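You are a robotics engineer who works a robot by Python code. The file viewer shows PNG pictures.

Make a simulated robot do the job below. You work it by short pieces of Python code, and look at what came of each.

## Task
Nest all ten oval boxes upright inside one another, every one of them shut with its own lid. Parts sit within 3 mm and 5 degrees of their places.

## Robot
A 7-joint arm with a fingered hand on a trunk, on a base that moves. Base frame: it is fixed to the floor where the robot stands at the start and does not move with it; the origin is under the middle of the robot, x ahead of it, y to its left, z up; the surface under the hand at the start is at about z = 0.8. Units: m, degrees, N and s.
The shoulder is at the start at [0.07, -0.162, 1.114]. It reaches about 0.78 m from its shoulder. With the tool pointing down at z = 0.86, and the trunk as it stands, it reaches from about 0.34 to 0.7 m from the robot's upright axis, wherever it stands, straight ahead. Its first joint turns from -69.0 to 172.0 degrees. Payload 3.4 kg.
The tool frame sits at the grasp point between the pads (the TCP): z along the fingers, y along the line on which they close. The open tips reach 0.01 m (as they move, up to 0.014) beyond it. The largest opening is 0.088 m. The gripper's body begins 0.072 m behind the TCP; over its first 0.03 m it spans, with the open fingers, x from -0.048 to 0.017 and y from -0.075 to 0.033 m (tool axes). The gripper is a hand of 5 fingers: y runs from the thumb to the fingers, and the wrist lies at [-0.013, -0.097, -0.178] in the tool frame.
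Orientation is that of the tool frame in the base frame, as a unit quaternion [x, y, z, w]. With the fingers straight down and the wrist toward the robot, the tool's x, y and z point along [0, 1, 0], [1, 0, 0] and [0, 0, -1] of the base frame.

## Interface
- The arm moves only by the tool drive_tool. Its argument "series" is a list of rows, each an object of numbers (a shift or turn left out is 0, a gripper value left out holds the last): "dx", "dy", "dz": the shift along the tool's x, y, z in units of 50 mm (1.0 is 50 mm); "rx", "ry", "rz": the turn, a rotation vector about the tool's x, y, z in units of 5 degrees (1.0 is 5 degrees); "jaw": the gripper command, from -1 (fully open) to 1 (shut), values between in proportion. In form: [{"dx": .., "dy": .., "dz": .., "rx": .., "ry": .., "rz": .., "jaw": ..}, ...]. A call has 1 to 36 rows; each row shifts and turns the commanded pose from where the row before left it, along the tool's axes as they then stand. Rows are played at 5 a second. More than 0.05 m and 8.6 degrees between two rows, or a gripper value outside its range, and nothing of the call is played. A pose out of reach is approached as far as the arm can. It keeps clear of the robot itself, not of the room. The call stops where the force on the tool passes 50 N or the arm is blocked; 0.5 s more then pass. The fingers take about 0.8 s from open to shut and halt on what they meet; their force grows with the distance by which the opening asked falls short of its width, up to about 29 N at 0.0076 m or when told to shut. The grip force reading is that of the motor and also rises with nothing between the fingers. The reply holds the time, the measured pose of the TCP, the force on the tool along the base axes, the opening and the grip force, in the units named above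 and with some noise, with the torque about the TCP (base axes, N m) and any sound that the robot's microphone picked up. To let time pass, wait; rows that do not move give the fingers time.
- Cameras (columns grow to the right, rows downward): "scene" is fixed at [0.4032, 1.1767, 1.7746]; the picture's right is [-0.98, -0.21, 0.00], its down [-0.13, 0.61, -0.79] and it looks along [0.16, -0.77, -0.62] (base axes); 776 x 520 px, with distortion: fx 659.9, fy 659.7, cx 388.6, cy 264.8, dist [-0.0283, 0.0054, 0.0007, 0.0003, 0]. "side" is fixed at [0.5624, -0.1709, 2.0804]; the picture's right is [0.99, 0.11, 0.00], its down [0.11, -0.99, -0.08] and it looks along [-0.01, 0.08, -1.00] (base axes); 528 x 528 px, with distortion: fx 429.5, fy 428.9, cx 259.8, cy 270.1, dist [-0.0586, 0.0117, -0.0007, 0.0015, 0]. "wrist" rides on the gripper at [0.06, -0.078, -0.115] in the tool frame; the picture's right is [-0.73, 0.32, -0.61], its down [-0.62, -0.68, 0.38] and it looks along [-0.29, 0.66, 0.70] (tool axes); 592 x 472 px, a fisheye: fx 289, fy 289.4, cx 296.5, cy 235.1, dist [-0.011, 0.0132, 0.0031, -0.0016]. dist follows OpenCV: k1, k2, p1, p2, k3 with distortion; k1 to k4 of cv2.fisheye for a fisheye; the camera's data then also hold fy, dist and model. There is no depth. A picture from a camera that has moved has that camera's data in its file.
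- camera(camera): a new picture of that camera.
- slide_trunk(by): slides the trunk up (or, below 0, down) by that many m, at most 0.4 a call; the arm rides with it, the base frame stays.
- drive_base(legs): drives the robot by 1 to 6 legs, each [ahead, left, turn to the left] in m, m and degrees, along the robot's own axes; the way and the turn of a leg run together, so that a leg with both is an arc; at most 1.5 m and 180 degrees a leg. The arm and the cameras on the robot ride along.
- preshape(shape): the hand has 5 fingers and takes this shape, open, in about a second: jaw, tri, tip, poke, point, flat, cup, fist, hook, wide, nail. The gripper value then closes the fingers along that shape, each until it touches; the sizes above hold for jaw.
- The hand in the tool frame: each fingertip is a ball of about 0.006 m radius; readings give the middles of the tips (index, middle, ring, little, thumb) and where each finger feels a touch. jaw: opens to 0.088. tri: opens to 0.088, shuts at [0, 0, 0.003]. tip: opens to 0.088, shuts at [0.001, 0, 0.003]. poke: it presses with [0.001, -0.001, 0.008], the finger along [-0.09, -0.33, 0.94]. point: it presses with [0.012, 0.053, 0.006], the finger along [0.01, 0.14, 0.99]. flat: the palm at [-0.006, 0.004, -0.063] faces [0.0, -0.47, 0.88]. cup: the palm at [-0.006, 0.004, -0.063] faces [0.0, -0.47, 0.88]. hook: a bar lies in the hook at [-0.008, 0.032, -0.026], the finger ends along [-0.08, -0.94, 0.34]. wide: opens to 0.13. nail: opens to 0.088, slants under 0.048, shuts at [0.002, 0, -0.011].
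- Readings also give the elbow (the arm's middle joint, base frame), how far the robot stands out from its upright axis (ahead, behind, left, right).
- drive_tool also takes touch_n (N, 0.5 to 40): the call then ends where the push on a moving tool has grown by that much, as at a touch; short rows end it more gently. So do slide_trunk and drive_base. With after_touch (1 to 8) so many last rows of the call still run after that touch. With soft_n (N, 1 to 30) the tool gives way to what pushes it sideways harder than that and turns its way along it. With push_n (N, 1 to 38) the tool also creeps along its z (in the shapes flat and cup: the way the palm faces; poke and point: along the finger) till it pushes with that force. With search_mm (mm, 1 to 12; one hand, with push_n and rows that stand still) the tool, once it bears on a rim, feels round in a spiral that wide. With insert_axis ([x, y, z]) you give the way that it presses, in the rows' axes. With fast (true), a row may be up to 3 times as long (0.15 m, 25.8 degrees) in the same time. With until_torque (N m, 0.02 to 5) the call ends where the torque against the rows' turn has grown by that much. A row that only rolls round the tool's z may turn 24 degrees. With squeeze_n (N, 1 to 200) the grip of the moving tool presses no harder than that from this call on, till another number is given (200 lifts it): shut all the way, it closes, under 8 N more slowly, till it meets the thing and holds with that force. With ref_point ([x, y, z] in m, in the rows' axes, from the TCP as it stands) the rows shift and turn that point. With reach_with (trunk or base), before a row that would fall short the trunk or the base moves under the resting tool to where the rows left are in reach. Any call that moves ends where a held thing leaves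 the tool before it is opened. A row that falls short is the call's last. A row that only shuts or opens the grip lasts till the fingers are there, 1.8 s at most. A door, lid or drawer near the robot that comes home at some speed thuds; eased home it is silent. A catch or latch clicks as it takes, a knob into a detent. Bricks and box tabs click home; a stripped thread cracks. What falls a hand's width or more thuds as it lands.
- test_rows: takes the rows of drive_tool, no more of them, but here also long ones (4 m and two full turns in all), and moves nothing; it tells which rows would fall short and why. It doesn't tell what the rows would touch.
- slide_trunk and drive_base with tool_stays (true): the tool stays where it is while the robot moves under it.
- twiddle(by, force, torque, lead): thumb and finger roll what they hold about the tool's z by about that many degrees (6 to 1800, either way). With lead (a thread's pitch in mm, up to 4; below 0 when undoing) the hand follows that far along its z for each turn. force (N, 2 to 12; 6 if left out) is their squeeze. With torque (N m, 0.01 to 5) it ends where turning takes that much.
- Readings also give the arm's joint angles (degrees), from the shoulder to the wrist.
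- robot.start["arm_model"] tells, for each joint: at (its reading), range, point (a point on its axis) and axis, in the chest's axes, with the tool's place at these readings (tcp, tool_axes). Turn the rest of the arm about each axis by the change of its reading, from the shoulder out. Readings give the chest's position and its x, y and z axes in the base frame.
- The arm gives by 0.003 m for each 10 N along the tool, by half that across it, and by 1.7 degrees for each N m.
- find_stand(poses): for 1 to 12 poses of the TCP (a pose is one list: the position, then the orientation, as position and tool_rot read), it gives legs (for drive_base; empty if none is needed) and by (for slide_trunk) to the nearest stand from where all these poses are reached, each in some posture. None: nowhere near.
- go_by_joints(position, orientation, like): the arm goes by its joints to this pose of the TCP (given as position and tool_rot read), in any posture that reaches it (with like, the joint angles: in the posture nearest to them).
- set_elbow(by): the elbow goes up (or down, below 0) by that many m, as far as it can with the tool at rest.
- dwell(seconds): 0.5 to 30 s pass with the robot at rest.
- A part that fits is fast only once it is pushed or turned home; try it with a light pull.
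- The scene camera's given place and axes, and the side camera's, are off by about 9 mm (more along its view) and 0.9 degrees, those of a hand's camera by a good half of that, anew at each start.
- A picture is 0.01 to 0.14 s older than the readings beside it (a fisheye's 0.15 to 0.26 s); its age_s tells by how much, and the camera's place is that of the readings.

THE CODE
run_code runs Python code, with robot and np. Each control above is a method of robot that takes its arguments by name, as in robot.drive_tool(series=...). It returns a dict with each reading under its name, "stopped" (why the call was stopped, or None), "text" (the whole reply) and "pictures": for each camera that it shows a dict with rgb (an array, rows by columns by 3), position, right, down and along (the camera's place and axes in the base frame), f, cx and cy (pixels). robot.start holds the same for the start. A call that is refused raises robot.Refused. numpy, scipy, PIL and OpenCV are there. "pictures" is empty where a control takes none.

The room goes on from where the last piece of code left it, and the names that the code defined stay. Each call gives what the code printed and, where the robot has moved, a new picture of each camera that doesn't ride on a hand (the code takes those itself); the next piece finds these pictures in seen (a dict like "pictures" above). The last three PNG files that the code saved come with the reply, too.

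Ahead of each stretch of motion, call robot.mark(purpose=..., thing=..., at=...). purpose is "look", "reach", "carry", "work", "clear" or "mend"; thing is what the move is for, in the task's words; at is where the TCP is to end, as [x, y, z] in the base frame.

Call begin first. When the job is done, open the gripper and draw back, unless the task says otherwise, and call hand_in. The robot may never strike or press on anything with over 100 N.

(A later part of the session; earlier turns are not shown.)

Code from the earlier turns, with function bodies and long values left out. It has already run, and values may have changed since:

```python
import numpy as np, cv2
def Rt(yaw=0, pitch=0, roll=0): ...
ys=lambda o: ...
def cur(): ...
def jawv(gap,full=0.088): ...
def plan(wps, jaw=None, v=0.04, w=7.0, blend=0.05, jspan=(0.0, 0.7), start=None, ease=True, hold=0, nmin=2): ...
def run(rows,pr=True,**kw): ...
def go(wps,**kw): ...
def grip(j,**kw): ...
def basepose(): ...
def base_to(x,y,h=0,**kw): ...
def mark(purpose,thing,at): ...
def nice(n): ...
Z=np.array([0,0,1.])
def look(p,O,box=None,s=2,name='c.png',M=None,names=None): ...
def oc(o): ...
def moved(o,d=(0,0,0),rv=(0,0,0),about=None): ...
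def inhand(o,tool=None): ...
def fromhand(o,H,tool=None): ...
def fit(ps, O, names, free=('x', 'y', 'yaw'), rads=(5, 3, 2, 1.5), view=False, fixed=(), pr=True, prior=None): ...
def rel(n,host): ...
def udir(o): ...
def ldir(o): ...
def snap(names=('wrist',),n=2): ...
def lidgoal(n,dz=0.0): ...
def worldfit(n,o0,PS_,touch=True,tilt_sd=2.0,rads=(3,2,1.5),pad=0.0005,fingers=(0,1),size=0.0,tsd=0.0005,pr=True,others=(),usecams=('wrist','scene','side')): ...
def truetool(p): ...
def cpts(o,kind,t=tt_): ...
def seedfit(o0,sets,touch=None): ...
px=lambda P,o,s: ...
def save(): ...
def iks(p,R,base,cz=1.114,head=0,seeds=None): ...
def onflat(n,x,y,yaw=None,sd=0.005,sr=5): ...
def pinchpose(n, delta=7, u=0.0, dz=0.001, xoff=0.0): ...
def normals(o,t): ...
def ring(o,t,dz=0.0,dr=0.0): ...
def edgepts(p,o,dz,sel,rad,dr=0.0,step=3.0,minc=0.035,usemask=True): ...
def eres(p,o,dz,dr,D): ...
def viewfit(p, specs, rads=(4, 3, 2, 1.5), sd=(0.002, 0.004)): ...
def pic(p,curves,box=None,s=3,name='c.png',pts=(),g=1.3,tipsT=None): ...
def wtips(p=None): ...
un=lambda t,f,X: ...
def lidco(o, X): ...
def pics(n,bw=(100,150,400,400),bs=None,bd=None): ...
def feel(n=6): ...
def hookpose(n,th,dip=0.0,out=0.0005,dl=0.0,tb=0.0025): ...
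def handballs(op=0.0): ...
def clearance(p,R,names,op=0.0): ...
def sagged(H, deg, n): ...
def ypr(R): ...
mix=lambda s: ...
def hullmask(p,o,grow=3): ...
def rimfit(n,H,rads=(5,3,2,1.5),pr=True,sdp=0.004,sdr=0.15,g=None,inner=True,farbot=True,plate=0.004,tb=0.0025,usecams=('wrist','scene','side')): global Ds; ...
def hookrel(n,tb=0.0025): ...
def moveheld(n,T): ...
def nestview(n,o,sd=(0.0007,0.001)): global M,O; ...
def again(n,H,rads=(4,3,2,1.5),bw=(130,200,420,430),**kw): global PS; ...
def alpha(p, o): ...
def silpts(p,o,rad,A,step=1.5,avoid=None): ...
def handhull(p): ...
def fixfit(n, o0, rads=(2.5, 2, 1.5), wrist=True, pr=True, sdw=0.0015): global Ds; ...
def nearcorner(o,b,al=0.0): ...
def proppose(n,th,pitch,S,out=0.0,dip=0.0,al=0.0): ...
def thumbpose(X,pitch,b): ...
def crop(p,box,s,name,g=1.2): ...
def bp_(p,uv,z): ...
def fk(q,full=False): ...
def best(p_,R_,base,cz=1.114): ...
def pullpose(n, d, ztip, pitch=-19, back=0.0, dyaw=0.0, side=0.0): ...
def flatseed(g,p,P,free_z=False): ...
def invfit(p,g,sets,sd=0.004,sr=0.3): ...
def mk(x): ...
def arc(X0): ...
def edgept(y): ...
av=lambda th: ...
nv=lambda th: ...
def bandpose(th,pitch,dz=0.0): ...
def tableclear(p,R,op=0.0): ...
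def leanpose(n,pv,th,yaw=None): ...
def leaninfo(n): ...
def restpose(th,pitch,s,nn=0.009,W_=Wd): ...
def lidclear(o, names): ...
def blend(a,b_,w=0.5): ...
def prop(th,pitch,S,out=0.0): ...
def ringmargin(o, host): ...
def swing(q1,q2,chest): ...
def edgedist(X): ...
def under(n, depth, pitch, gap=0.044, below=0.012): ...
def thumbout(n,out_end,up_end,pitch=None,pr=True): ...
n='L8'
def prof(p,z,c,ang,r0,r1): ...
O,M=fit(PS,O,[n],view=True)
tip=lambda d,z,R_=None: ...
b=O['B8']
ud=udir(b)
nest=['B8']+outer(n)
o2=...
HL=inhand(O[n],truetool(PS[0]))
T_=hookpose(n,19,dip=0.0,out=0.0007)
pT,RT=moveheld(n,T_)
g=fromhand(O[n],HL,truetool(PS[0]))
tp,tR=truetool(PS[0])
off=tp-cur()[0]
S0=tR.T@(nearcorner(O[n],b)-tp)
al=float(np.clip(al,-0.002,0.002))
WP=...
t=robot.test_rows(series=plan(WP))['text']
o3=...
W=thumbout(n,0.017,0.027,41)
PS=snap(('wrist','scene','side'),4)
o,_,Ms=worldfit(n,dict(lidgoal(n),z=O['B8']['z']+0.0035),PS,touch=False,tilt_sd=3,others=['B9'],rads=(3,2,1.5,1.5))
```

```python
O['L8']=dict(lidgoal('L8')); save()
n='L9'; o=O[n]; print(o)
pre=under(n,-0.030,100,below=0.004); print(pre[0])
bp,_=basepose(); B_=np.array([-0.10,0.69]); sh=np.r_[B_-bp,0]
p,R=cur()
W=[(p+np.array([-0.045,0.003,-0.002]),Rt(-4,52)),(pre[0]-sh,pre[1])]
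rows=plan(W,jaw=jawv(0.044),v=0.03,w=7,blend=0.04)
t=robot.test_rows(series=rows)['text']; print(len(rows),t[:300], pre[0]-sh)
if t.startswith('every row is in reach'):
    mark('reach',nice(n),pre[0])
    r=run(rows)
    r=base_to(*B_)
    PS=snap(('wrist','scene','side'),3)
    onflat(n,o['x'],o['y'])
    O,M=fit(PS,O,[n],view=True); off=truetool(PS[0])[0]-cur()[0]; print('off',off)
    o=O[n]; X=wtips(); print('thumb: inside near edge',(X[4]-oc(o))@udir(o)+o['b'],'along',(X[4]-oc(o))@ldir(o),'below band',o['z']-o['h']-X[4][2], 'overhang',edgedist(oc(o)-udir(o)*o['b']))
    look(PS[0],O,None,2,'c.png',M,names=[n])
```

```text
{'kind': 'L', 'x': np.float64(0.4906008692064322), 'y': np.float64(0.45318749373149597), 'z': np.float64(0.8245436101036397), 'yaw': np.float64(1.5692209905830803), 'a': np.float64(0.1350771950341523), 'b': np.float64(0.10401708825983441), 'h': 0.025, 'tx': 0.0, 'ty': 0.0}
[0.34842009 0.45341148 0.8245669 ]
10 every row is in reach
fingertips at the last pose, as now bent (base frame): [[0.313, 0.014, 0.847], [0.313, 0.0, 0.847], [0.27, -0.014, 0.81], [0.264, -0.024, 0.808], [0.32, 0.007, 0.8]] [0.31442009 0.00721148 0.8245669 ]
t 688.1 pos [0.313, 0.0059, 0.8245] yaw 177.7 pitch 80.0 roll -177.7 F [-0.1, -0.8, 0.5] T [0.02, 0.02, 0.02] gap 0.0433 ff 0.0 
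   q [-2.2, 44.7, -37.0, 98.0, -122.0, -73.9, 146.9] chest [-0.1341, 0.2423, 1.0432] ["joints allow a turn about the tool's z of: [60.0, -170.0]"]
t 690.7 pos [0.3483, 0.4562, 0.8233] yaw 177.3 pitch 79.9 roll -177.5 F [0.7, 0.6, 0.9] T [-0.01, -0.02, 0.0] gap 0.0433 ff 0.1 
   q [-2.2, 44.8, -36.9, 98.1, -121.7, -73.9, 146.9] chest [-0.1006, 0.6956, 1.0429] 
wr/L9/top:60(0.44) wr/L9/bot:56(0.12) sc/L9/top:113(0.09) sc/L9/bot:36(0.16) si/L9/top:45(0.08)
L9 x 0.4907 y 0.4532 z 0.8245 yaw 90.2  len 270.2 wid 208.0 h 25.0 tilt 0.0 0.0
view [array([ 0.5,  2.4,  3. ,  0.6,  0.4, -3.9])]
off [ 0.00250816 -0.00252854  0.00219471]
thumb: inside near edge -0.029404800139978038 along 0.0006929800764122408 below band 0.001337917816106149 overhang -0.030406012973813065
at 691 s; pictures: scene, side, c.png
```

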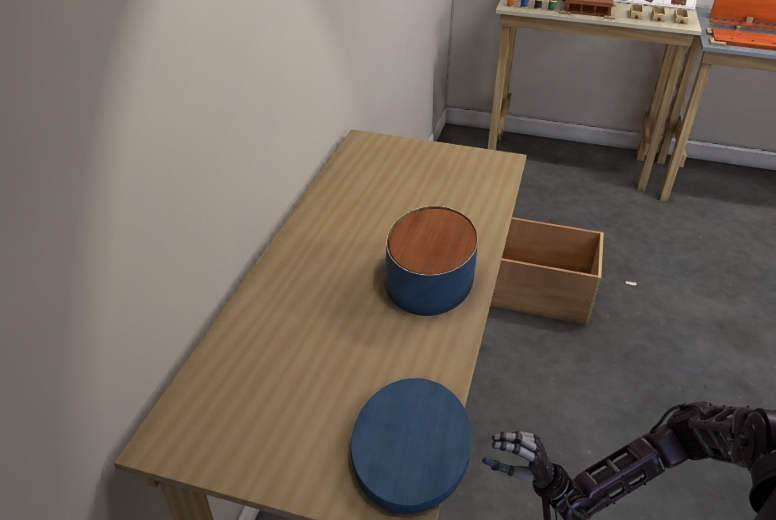

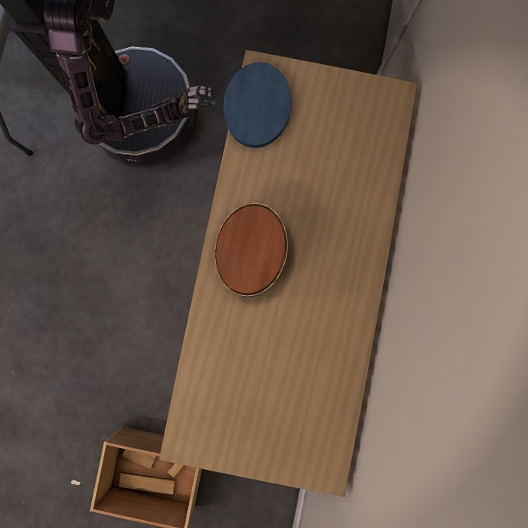

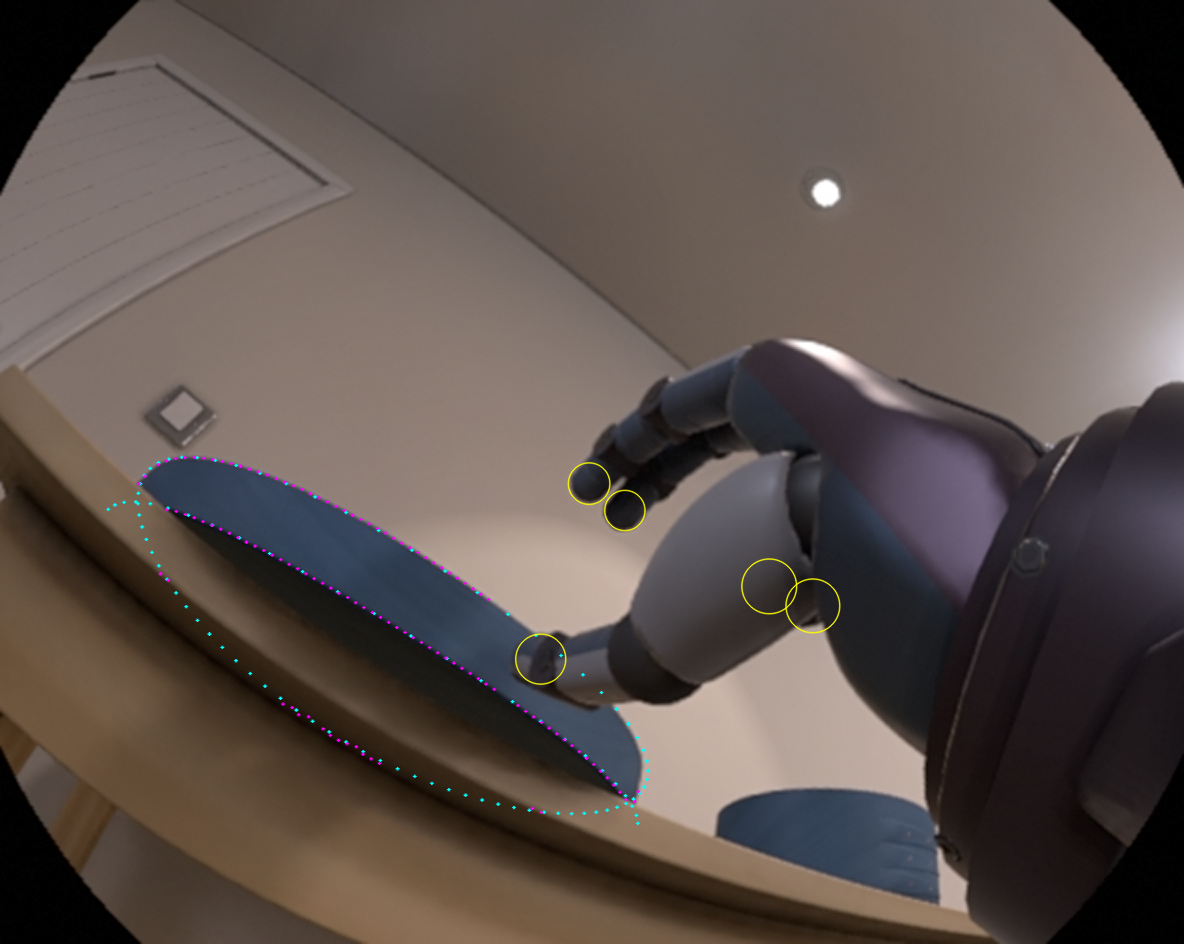

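```python
PF=snap(('scene','side'),8)
old=dict(O['B9']); O_,M_=fit(PF,O,['B9'],view=False,rads=(2,1.5)); print('B9 shift',oc(O_['B9'])-oc(old)); O['B9']=old
off=np.array([0.0018,-0.0015,0.0018]); o=dict(O[n]); udl=udir(o); R1=Rt(ys(o),101); TT=np.array([0,-0.028,0.0025])
N0=oc(o)-udl*o['b']-o['h']*Z
t=robot.test_rows(series=plan([tip(-0.010,-0.0115),tip(0.015,-0.0115),tip(0.015,0.02),tip(0.033,0.028)],v=0.006))['text']; print(t[:200])
if t.startswith('every row is in reach'):
    mark('reach',nice(n),tip(0.015,-0.0115)[0])
    r=go([tip(-0.012,-0.0120),tip(0.014,-0.0120)],v=0.006,blend=0.004)
    d0=(cur()[0]+off+R1@TT-N0)@udl; print('depth',d0)
    mark('work',nice(n),tip(0.033,0.028)[0])
    r=go([tip(0.0145,0.002),tip(0.018,0.019),tip(0.033,0.028)],v=0.004,blend=0.005,hold=2); feel(1)
    PS=snap(('wrist','scene','side'),2)
    H_=fixfit(n,leanpose(n,oc(o)+udl*(o['b']+0.007)-o['h']*Z,6.5,np.degrees(o['yaw'])),rads=(4,3,2,1.5),wrist=False); lo=leaninfo(n); pics(n,bw=(20,120,420,460)); print(lidco(O[n],wtips()[[0,1,4]]))
```

```text
sc/B9/rim:81(0.29) sc/B9/bot:39(0.05) si/B9/rim:86(0.36)
B9 x 0.5271 y -0.0129 z 0.9135 yaw 85.7  len 262.2 wid 199.8 h 113.7 tilt 0.0 0.0
B9 shift [2.18337271e-05 2.21992921e-04 0.00000000e+00]
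every row is in reach
fingertips at the last pose, as now bent (base frame): [[0.408, 0.461, 0.881], [0.408, 0.447, 0.881], [0.366, 0.433, 0.839], [0.361, 0.423, 0.836], [0.418, 0.454, 0.826]]
t 692.7 pos [0.39, 0.4544, 0.8144] yaw -179.9 pitch 79.4 roll -179.9 F [-0.3, -0.9, 0.4] T [0.01, -0.01, 0.01] gap 0.0433 ff 0.1 
   q [4.8, 39.2, -35.9, 87.5, -125.2, -71.2, 153.6] chest [-0.0994, 0.692, 1.0437] ["joints allow a turn about the tool's z of: [50.0, -160.0]"]
depth 0.01290932460037393
t 695.9 pos [0.4102, 0.454, 0.852] yaw -179.0 pitch 78.9 roll 179.3 F [-0.4, 0.5, 0.2] T [-0.02, -0.01, -0.01] gap 0.0439 ff 0.0 
   q [7.5, 40.7, -34.3, 92.4, -121.7, -65.7, 150.7] chest [-0.0993, 0.6919, 1.0437] ['mean force: [-0.25, -0.15, -0.84]', 'touch: [-, -, -, -, [0.001, -0.0281, -0.0276]]', "joints allow a turn about the tool's z of: [200.0, -170.0]"]
0 no touch [ 7.3 27.6  3.3]
1 no touch [-6.9 28.3  2.9]
thumb tip [  0.3 -29.4   2.2] contact [  1.  -28.1 -27.6] normal toward tip side -88 deg
sc/-0:88(0.04) sc/-25:54(0.08) si/-0:61(0.08) si/-25:50(0.40) wrist shift [0. 0. 0.]
L9: tilt far 5.6, side -0.1; yaw to box 4.4; far inner corner: out -68.0, up -114.5, along 470.6; centre along 462.9
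L9 tilt 5.6 side -0.1; foot u 177.3 l 211.2 z -1.0; near inner corner u -27.6 z 19.2, in tool [ -0.6 -27.  -26.2]
[[ 8.3 17.8 60.7]
 [-5.9 17.3 61.4]
 [ 0.9 27.8  5.8]]
at 696 s; pictures: scene, side, c.png, b.png, a.png
```

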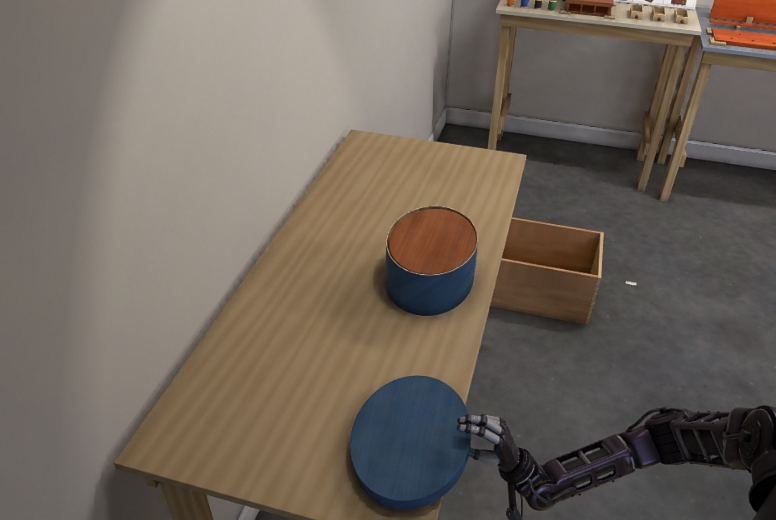

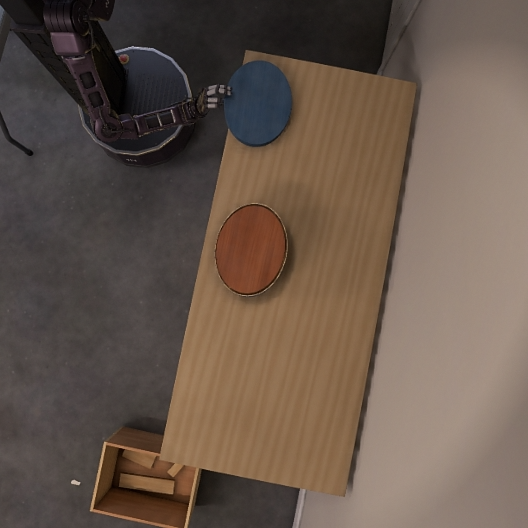

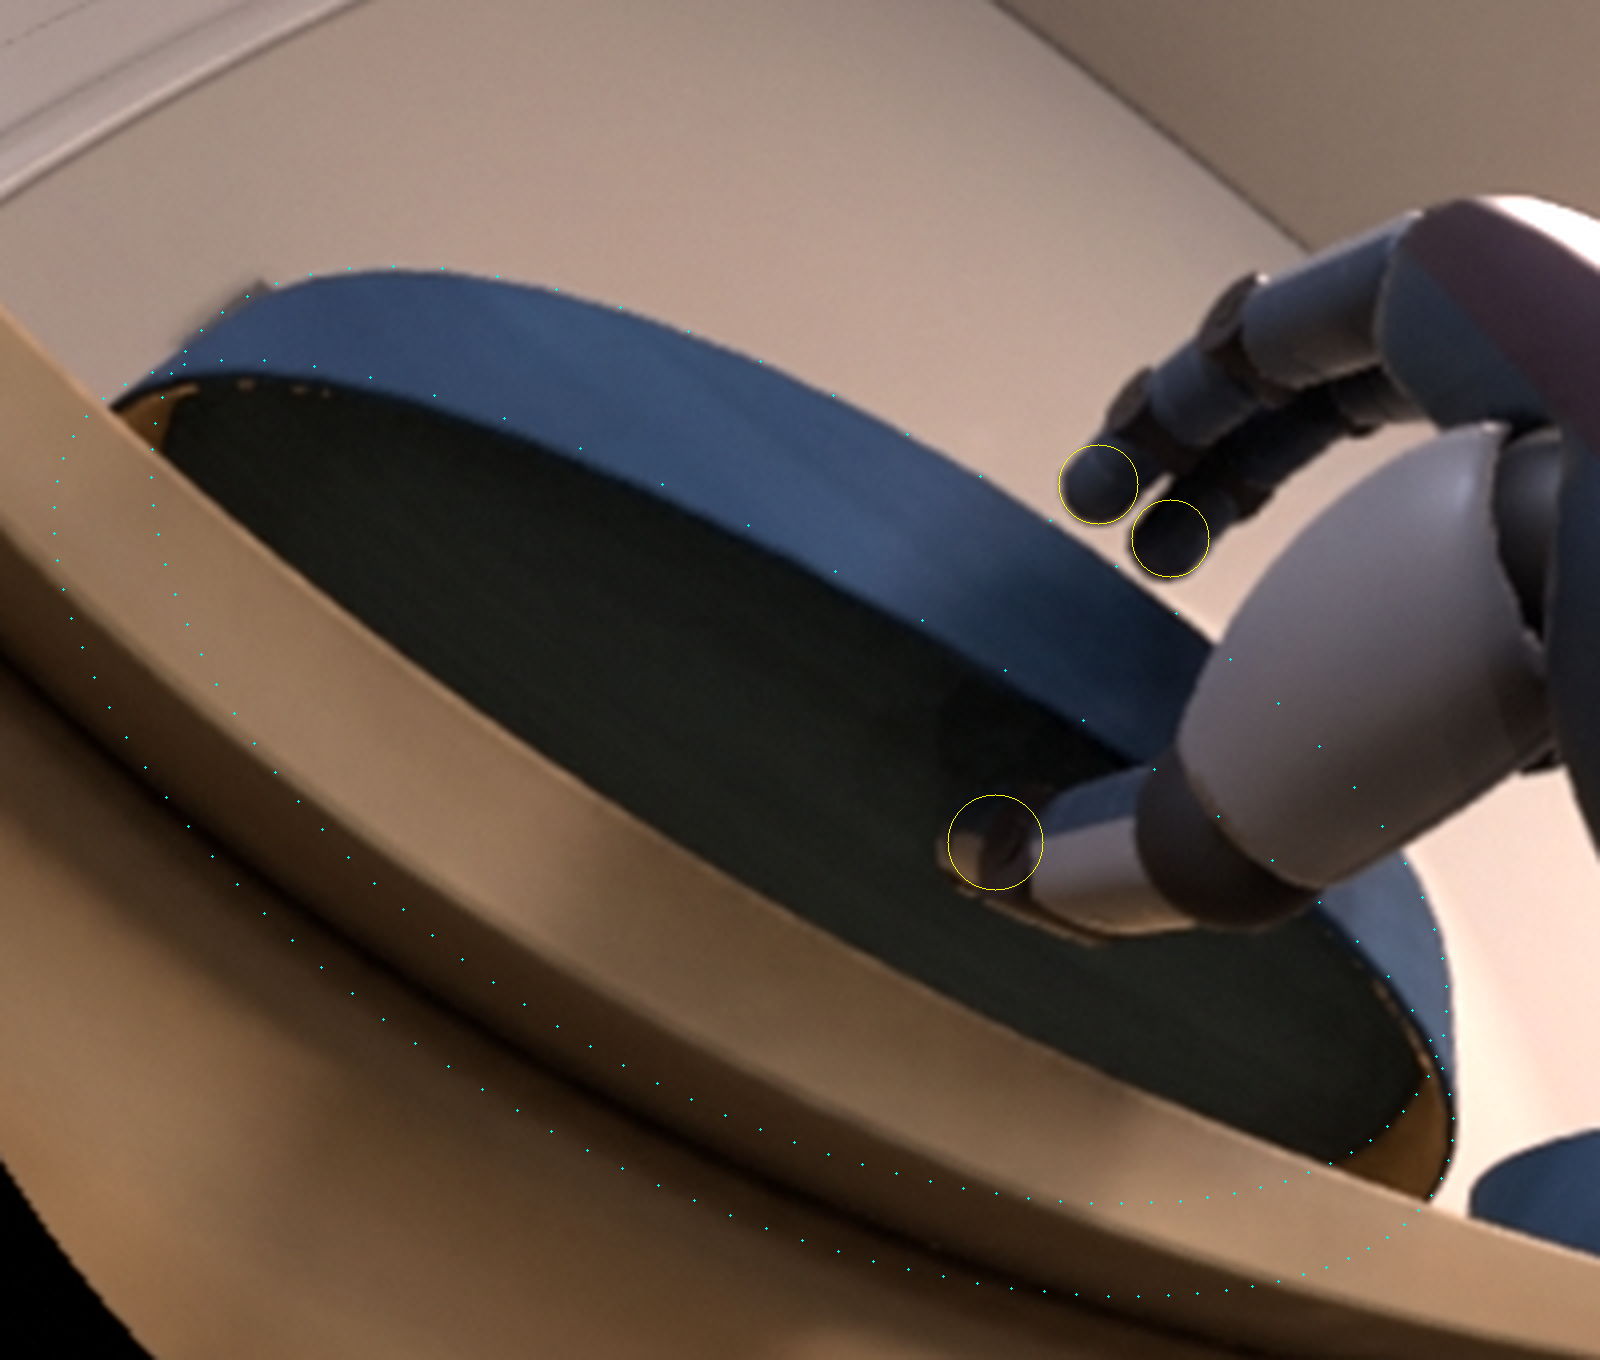

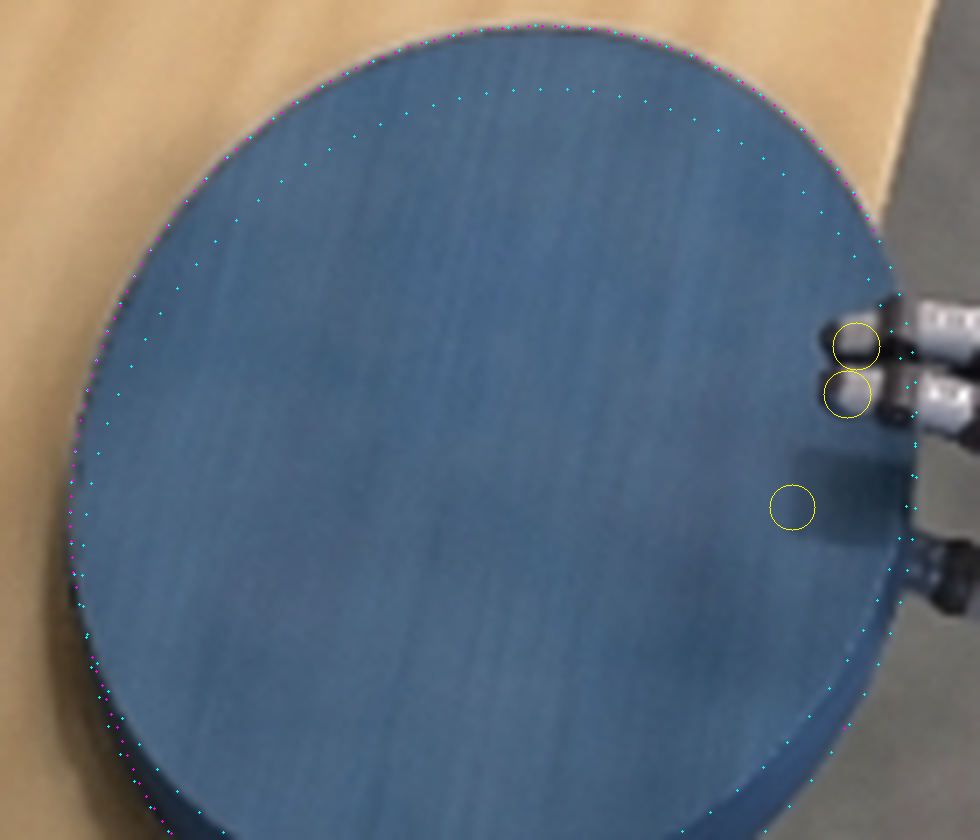

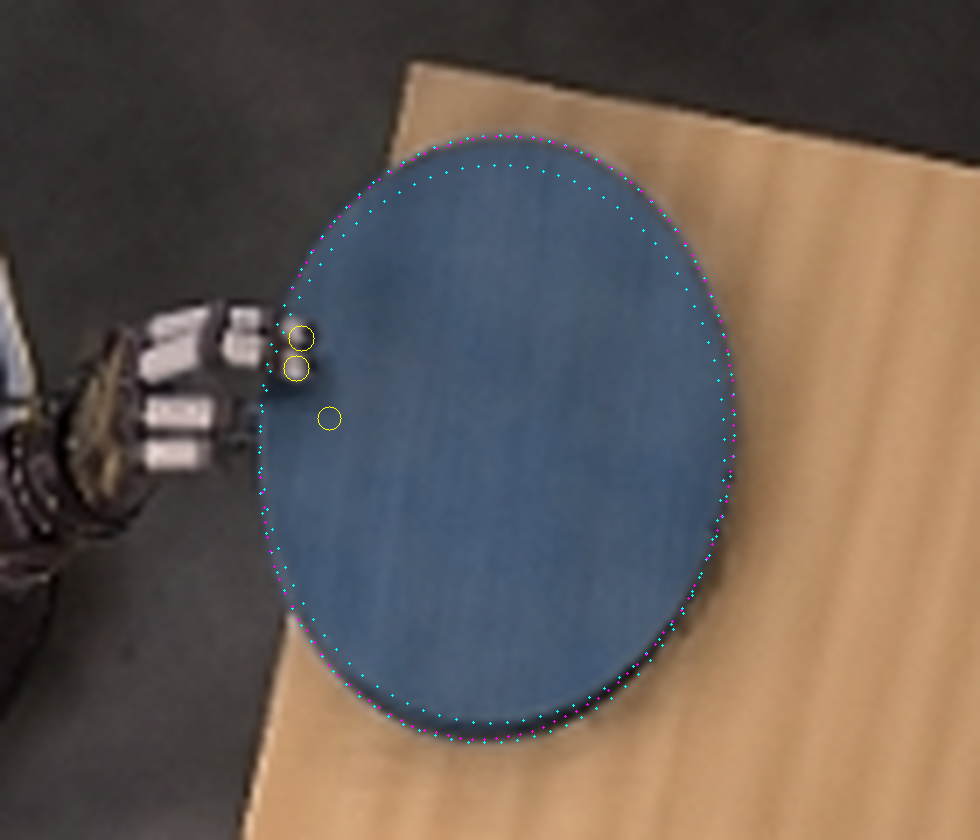

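```python
p,R=cur(); p1=p+udl*0.007
mark('carry',nice(n),[0.46,-0.01,0.99])
r=go([(p1,R1)],jaw=jawv(0.010),jspan=(0,1),nmin=6,v=0.003)
r=go([(p1,R1)],jaw=1,jspan=(0,0.01),squeeze_n=12,hold=2); feel(1)
r=go([(p1+udl*0.006+Z*0.03,R1),(p1+udl*0.03+Z*0.085,Rt(ys(o)-1.5,99))],v=[0.007,0.012],w=2,blend=0.02,hold=2); feel(1)
PS=snap(('wrist','scene','side'),2); tp,tR=truetool(PS[0])
g=leanpose(n,np.zeros(3),19,np.degrees(o['yaw'])-1.5); g=moved(g,d=tp+tR@np.array([0,-0.011,-0.028])-nearcorner(g,o))
H_=fixfit(n,g,rads=(6,5,4,3,2,1.5),wrist=False); lo=leaninfo(n); pics(n,bw=(20,140,420,470)); print(lidco(O[n],wtips()[[0,1,4]]))
```

```text
t 700.1 pos [0.4172, 0.4539, 0.8508] yaw -179.5 pitch 78.9 roll 179.4 F [-0.1, 0.6, -0.5] T [-0.02, 0.02, 0.0] gap 0.0116 ff 0.1 
   q [8.9, 39.8, -34.5, 90.9, -121.8, -65.4, 150.7] chest [-0.0992, 0.6919, 1.0437] ['touch: [-, -, -, -, [0.0007, -0.0033, 0.0043]]', "joints allow a turn about the tool's z of: [200.0, -170.0]"]
t 701.4 pos [0.4184, 0.4539, 0.8523] yaw 179.0 pitch 78.7 roll -178.7 F [-0.9, 0.3, 0.2] T [0.02, 0.02, 0.0] gap 0.0024 ff 11.5 
   q [9.0, 40.3, -34.6, 91.0, -122.0, -65.3, 151.1] chest [-0.0993, 0.6919, 1.0437] ['mean force: [-0.06, 0.1, 0.01]', 'touch: [[0.0071, -0.0004, 0.0011], [-0.0059, -0.001, 0.0016], -, -, [0.0009, -0.005, 0.0029]]', "joints allow a turn about the tool's z of: [200.0, -170.0]"]
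index tip [5.9 3.8 3. ] contact [ 7.1 -0.4  1.1] normal toward tip side -24 deg
middle tip [-6.2  2.8  2.5] contact [-5.9 -1.   1.6] normal toward tip side -13 deg
thumb tip [ 0.2 -8.8  1.4] contact [ 0.9 -5.   2.9] normal toward tip side 22 deg
t 704.1 pos [0.4469, 0.4538, 0.9368] yaw -180.0 pitch 81.4 roll 178.5 F [-0.1, -0.1, -0.8] T [-0.03, 0.09, 0.02] gap 0.0021 ff 12.2 
   q [12.7, 41.5, -26.9, 103.8, -109.0, -48.9, 137.6] chest [-0.1, 0.692, 1.0436] ['mean force: [0.2, -0.24, -0.78]', 'touch: [[0.0073, -0.0009, 0.0008], [-0.0059, -0.0014, 0.0011], -, -, [0.0007, -0.0063, 0.002]]', "joints allow a turn about the tool's z of: [140.0, -190.0]"]
index tip [6.9 3.3 3.4] contact [ 7.3 -0.9  0.8] normal toward tip side -32 deg
middle tip [-6.2  2.8  2.5] contact [-5.9 -1.4  1.1] normal toward tip side -18 deg
thumb tip [-0.7 -9.7  2.7] contact [ 0.7 -6.3  2. ] normal toward tip side -12 deg
sc/-0:100(0.06) sc/-25:60(0.06) si/-0:74(0.10) si/-25:45(0.07) wrist shift [0. 0. 0.]
L9: tilt far 15.6, side 0.2; yaw to box 2.1; far inner corner: out -45.3, up -49.6, along 464.9; centre along 461.3
L9 tilt 15.6 side 0.4; foot u 199.5 l 219.7 z 63.5; near inner corner u 1.2 z 119.0, in tool [ -1.5 -13.  -32.8]
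[[ 8.7 27.2 29.7]
 [-4.4 26.7 28.9]
 [ 1.1 28.7 17.6]]
at 704 s; pictures: scene, side, c.png, b.png, a.png
```

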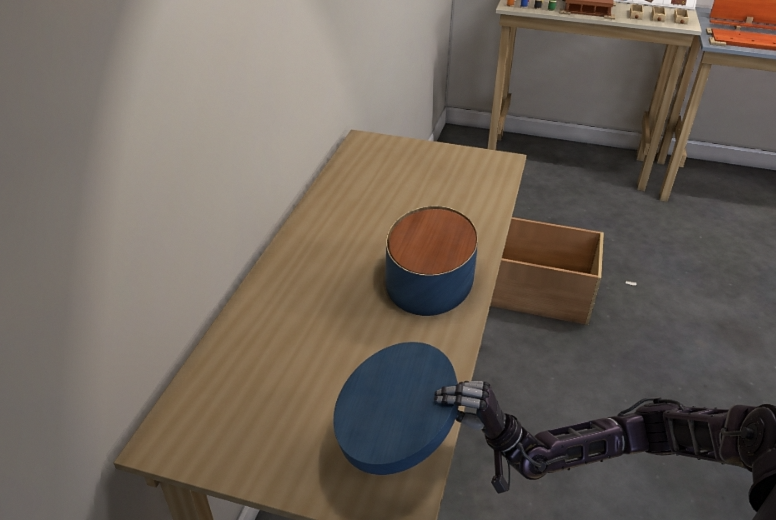

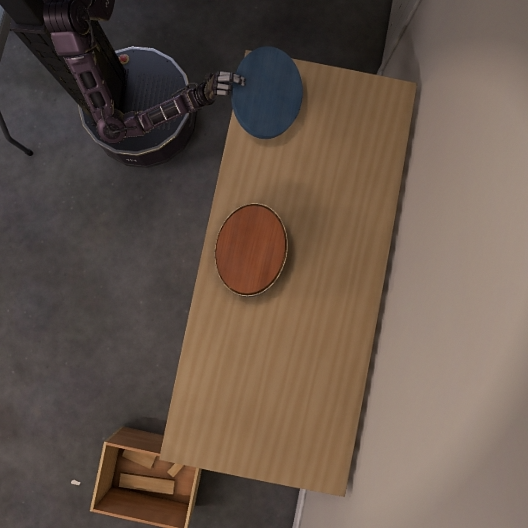

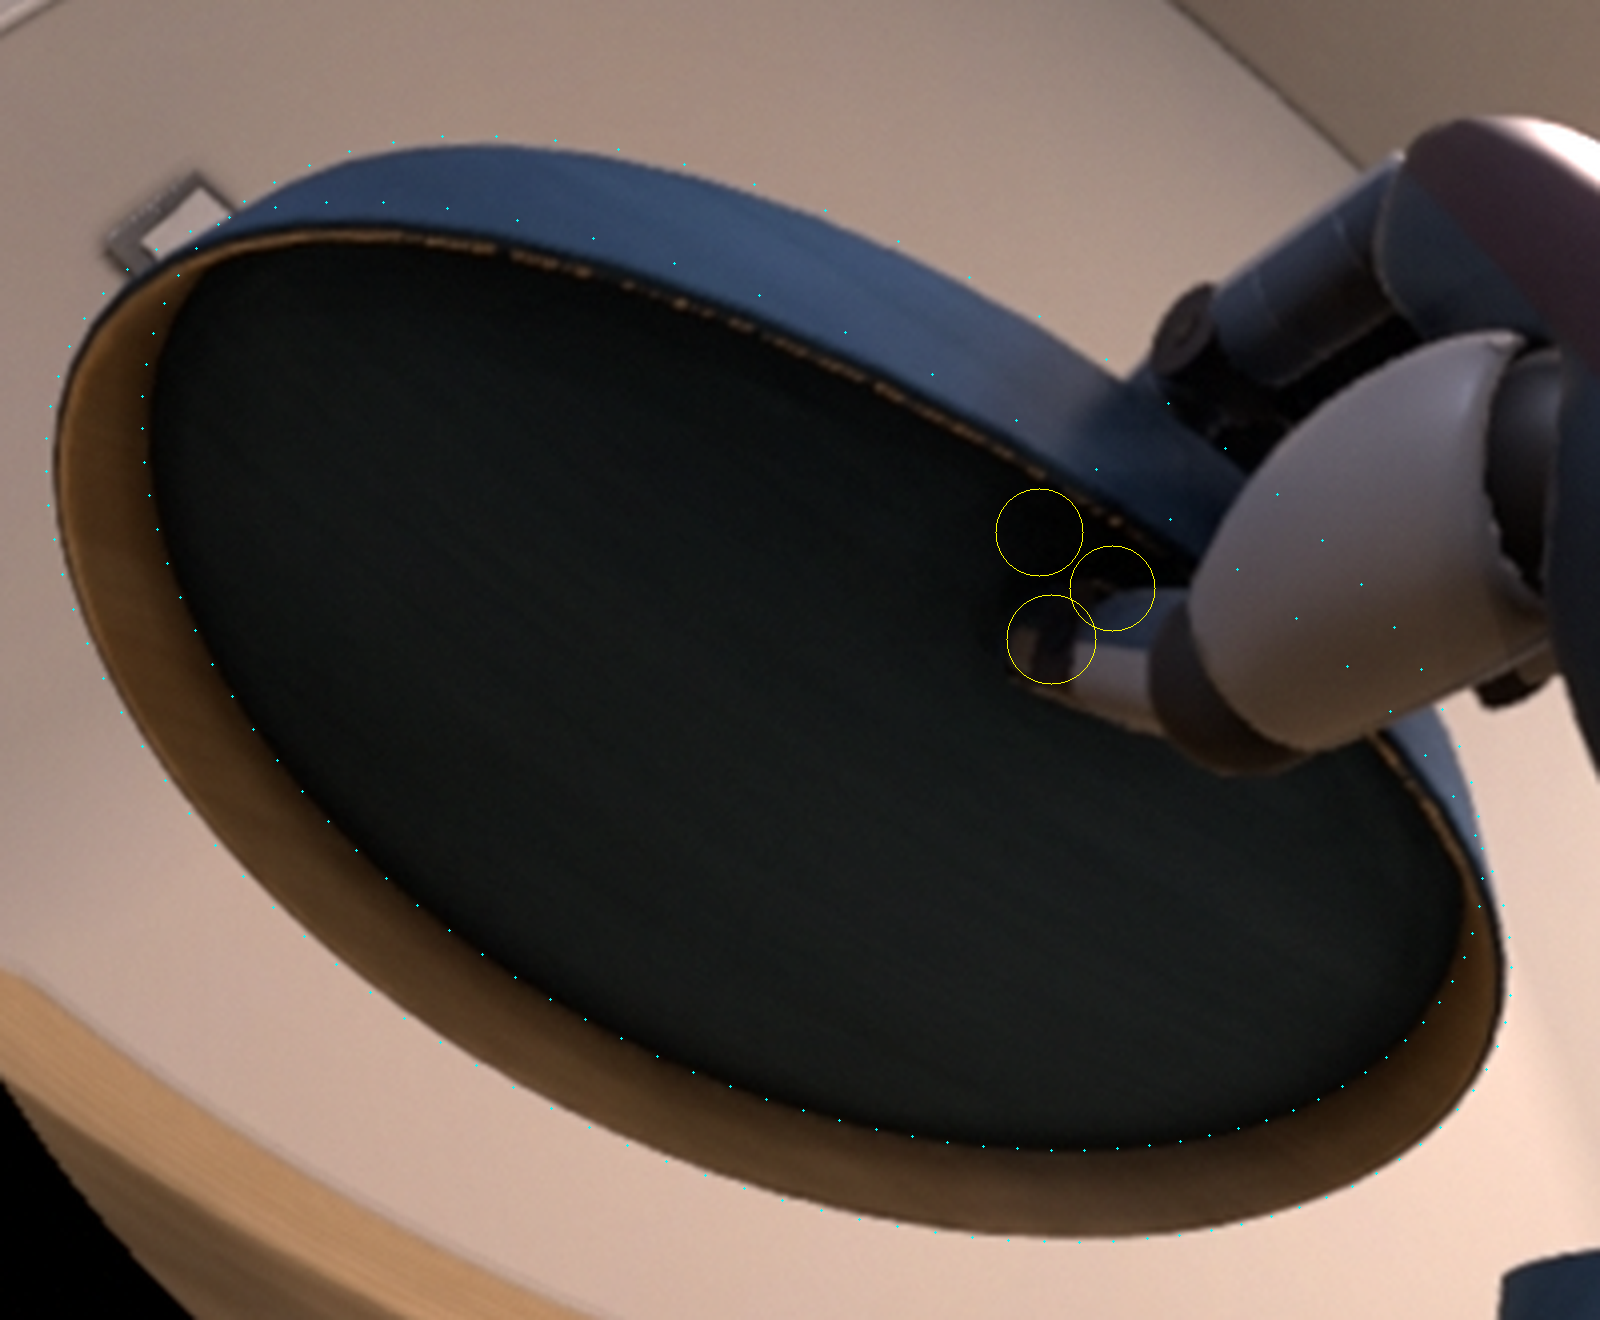

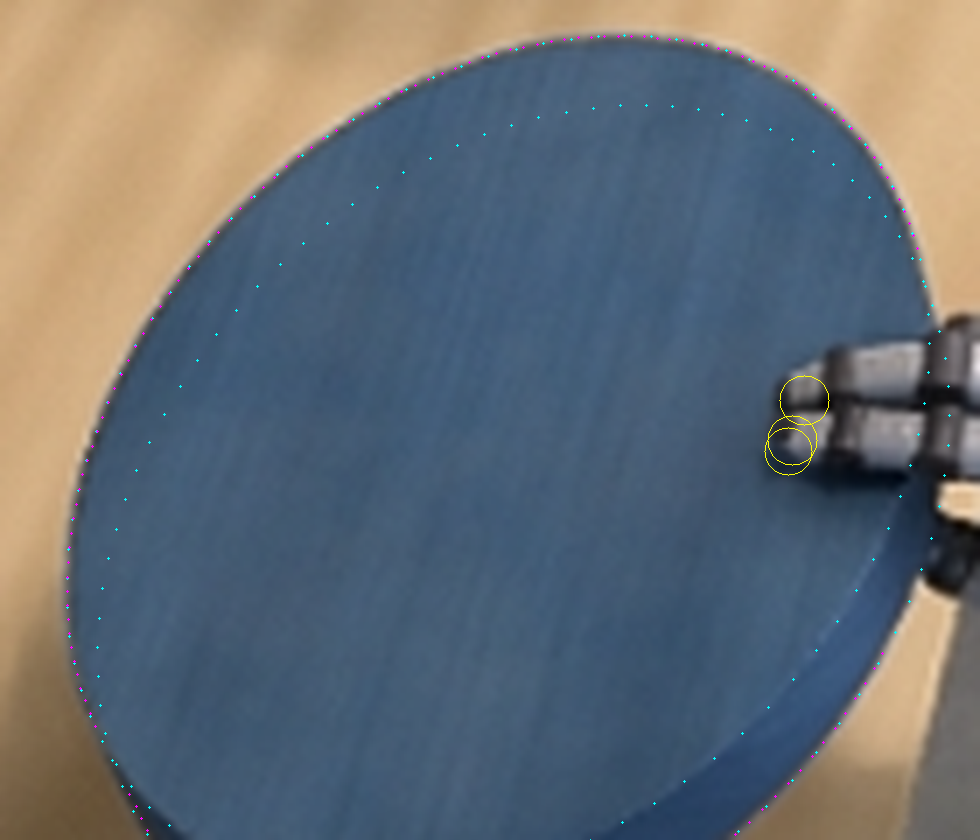

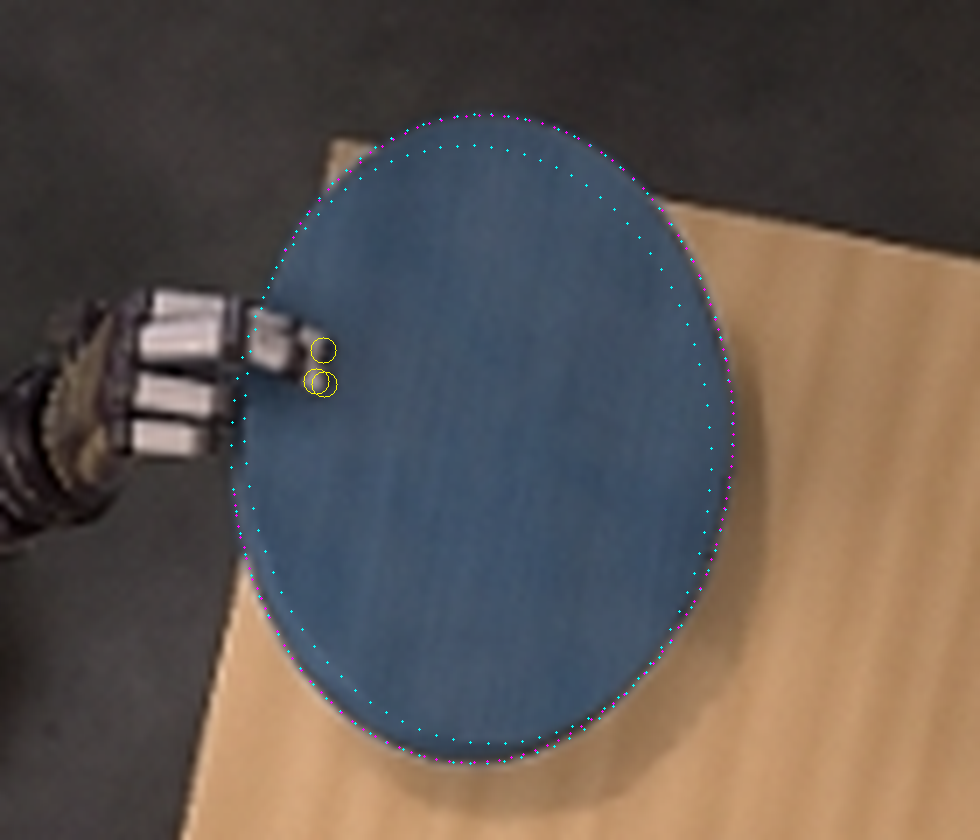

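```python
HL=inhand(O[n],truetool(PS[0])); b=O['B9']; ud=udir(b); nest=['B9']; p,R=cur()
for th in (13,15,17,19):
    T_=hookpose(n,th,dip=0.005,out=0.001); pT,RT=moveheld(n,T_); print(th,np.round(pT,4),ypr(RT),clearance(pT,RT,nest),lidclear(T_,nest))
T_=hookpose(n,17,dip=0.0,out=0.002); pT,RT=moveheld(n,T_)
pa=np.array([p[0]+0.04,p[1],pT[2]+0.036])
t=robot.test_rows(series=plan([(pa,RT),(pa-Z*0.040,RT),(pa-Z*0.07-ud*0.02,Rt(-5,43))]))['text']; print(t[:300])
if t.startswith('every row is in reach'):
    mark('carry',nice(n),pT)
    r=go([(pa,RT)],v=0.016,w=2.5); feel(1)
    bp,_=basepose(); p,R=cur(); base_to(bp[0]+pT[0]-p[0],bp[1]+pT[1]-p[1]); feel(1)
    r=go([(pT+Z*0.018,RT)],v=0.008,w=2,hold=2)
    PS=snap(('wrist','scene','side'),3)
    g=fromhand(O[n],HL,truetool(PS[0])); O[n]=g; hookrel(n)
    H_=fixfit(n,g,rads=(3,2,1.5,1.2),wrist=False); o3=dict(O[n]); H_=fixfit(n,o3,rads=(2,1.5,1.2),wrist=True); o2=dict(O[n]); pics(n,bw=(10,140,420,470))
```

```text
13 [ 0.4575 -0.0067  0.9738] tool z: heading -3, dip -11; x-axis rise -0 (0.0172, 'B9', [0.0, -0.025, -0.047]) {'B9': np.float64(1.5)}
15 [ 0.4599 -0.0069  0.9796] tool z: heading -3, dip -9; x-axis rise -0 (0.0237, 'B9', [0.0, -0.025, -0.047]) {'B9': np.float64(1.5)}
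17 [ 0.4625 -0.0071  0.9854] tool z: heading -3, dip -7; x-axis rise -0 (0.0304, 'B9', [0.0, -0.025, -0.047]) {'B9': np.float64(1.5)}
19 [ 0.4652 -0.0073  0.991 ] tool z: heading -3, dip -5; x-axis rise -0 (0.0349, 'B9', [-0.008, -0.046, -0.091]) {'B9': np.float64(1.5)}
every row is in reach
fingertips at the last pose, as now bent (base frame): [[0.472, 0.462, 0.957], [0.47, 0.449, 0.957], [0.425, 0.438, 0.994], [0.42, 0.429, 0.996], [0.461, 0.456, 0.948]]
t 706.2 pos [0.4862, 0.4543, 1.026] yaw 174.9 pitch 82.3 roll -178.3 F [0.2, 0.1, -1.6] T [-0.02, 0.07, -0.02] gap 0.0021 ff 11.7 
   q [23.4, 37.2, -19.7, 107.6, -91.5, -33.2, 118.3] chest [-0.0998, 0.692, 1.0432] ['touch: [[0.0066, -0.0012, 0.0009], [-0.0059, -0.0009, 0.0014], -, -, [-0.0001, -0.0059, 0.003]]', "joints allow a turn about the tool's z of: [130.0, -230.0]"]
index tip [6.9 3.3 3.4] contact [ 6.6 -1.2  0.9] normal toward tip side -29 deg
middle tip [-6.2  2.8  2.5] contact [-5.9 -0.9  1.4] normal toward tip side -17 deg
thumb tip [-0.7 -9.7  2.7] contact [-0.1 -5.9  3. ] normal toward tip side 5 deg
t 709.4 pos [0.4625, -0.0104, 1.0261] yaw 174.9 pitch 82.3 roll -178.3 F [-0.3, 0.1, -0.7] T [-0.02, 0.08, -0.04] gap 0.0023 ff 12.0 
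   q [23.5, 37.1, -19.7, 107.5, -91.6, -33.2, 118.4] chest [-0.1223, 0.2277, 1.0434] ['touch: [[0.0066, -0.0007, 0.0008], [-0.0054, -0.0007, 0.0008], -, -, [-0.0004, -0.0058, 0.0032]]']
index tip [6.  2.9 2.3] contact [ 6.6 -0.7  0.8] normal toward tip side -23 deg
middle tip [-6.2  2.8  2.5] contact [-5.4 -0.7  0.8] normal toward tip side -26 deg
thumb tip [-0.7 -9.7  2.7] contact [-0.4 -5.8  3.2] normal toward tip side 7 deg
t 710.7 pos [0.4648, -0.0063, 1.0101] yaw 175.0 pitch 82.8 roll -178.5 F [-0.5, -0.4, -1.3] T [0.0, 0.07, -0.01] gap 0.0028 ff 11.8 
   q [22.5, 36.8, -21.3, 105.9, -95.3, -35.1, 121.8] chest [-0.1223, 0.2279, 1.0434] ['mean force: [-0.09, -0.31, -1.34]', 'touch: [[0.0054, -0.0002, 0.0012], [-0.0072, -0.0006, 0.0011], -, -, [-0.0005, -0.0055, 0.0025]]', "joints allow a turn about the tool's z of: [130.0, -190.0]"]
L9: tilt far 17.0, side 0.1; yaw to box -0.0; far inner corner: out 1.8, up 19.7, along 1.3; centre along 1.4
sc/-0:70(0.06) sc/-25:55(0.06) si/-0:93(0.05) si/-25:48(0.08) wrist shift [0. 0. 0.]
L9: tilt far 16.9, side -1.5; yaw to box -0.1; far inner corner: out 1.8, up 17.9, along 1.5; centre along 1.3
sc/-0:69(0.07) sc/-25:55(0.12) si/-0:94(0.04) si/-25:47(0.13) wr/0:57(0.22) wr/-25:63(0.20) wr/-4:143(0.35) wrist shift [1.4 0.  2.6]
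L9: tilt far 16.2, side -1.5; yaw to box -0.4; far inner corner: out 2.2, up 19.1, along 0.9; centre along 1.3
at 711 s; pictures: scene, side, c.png, b.png, a.png
```

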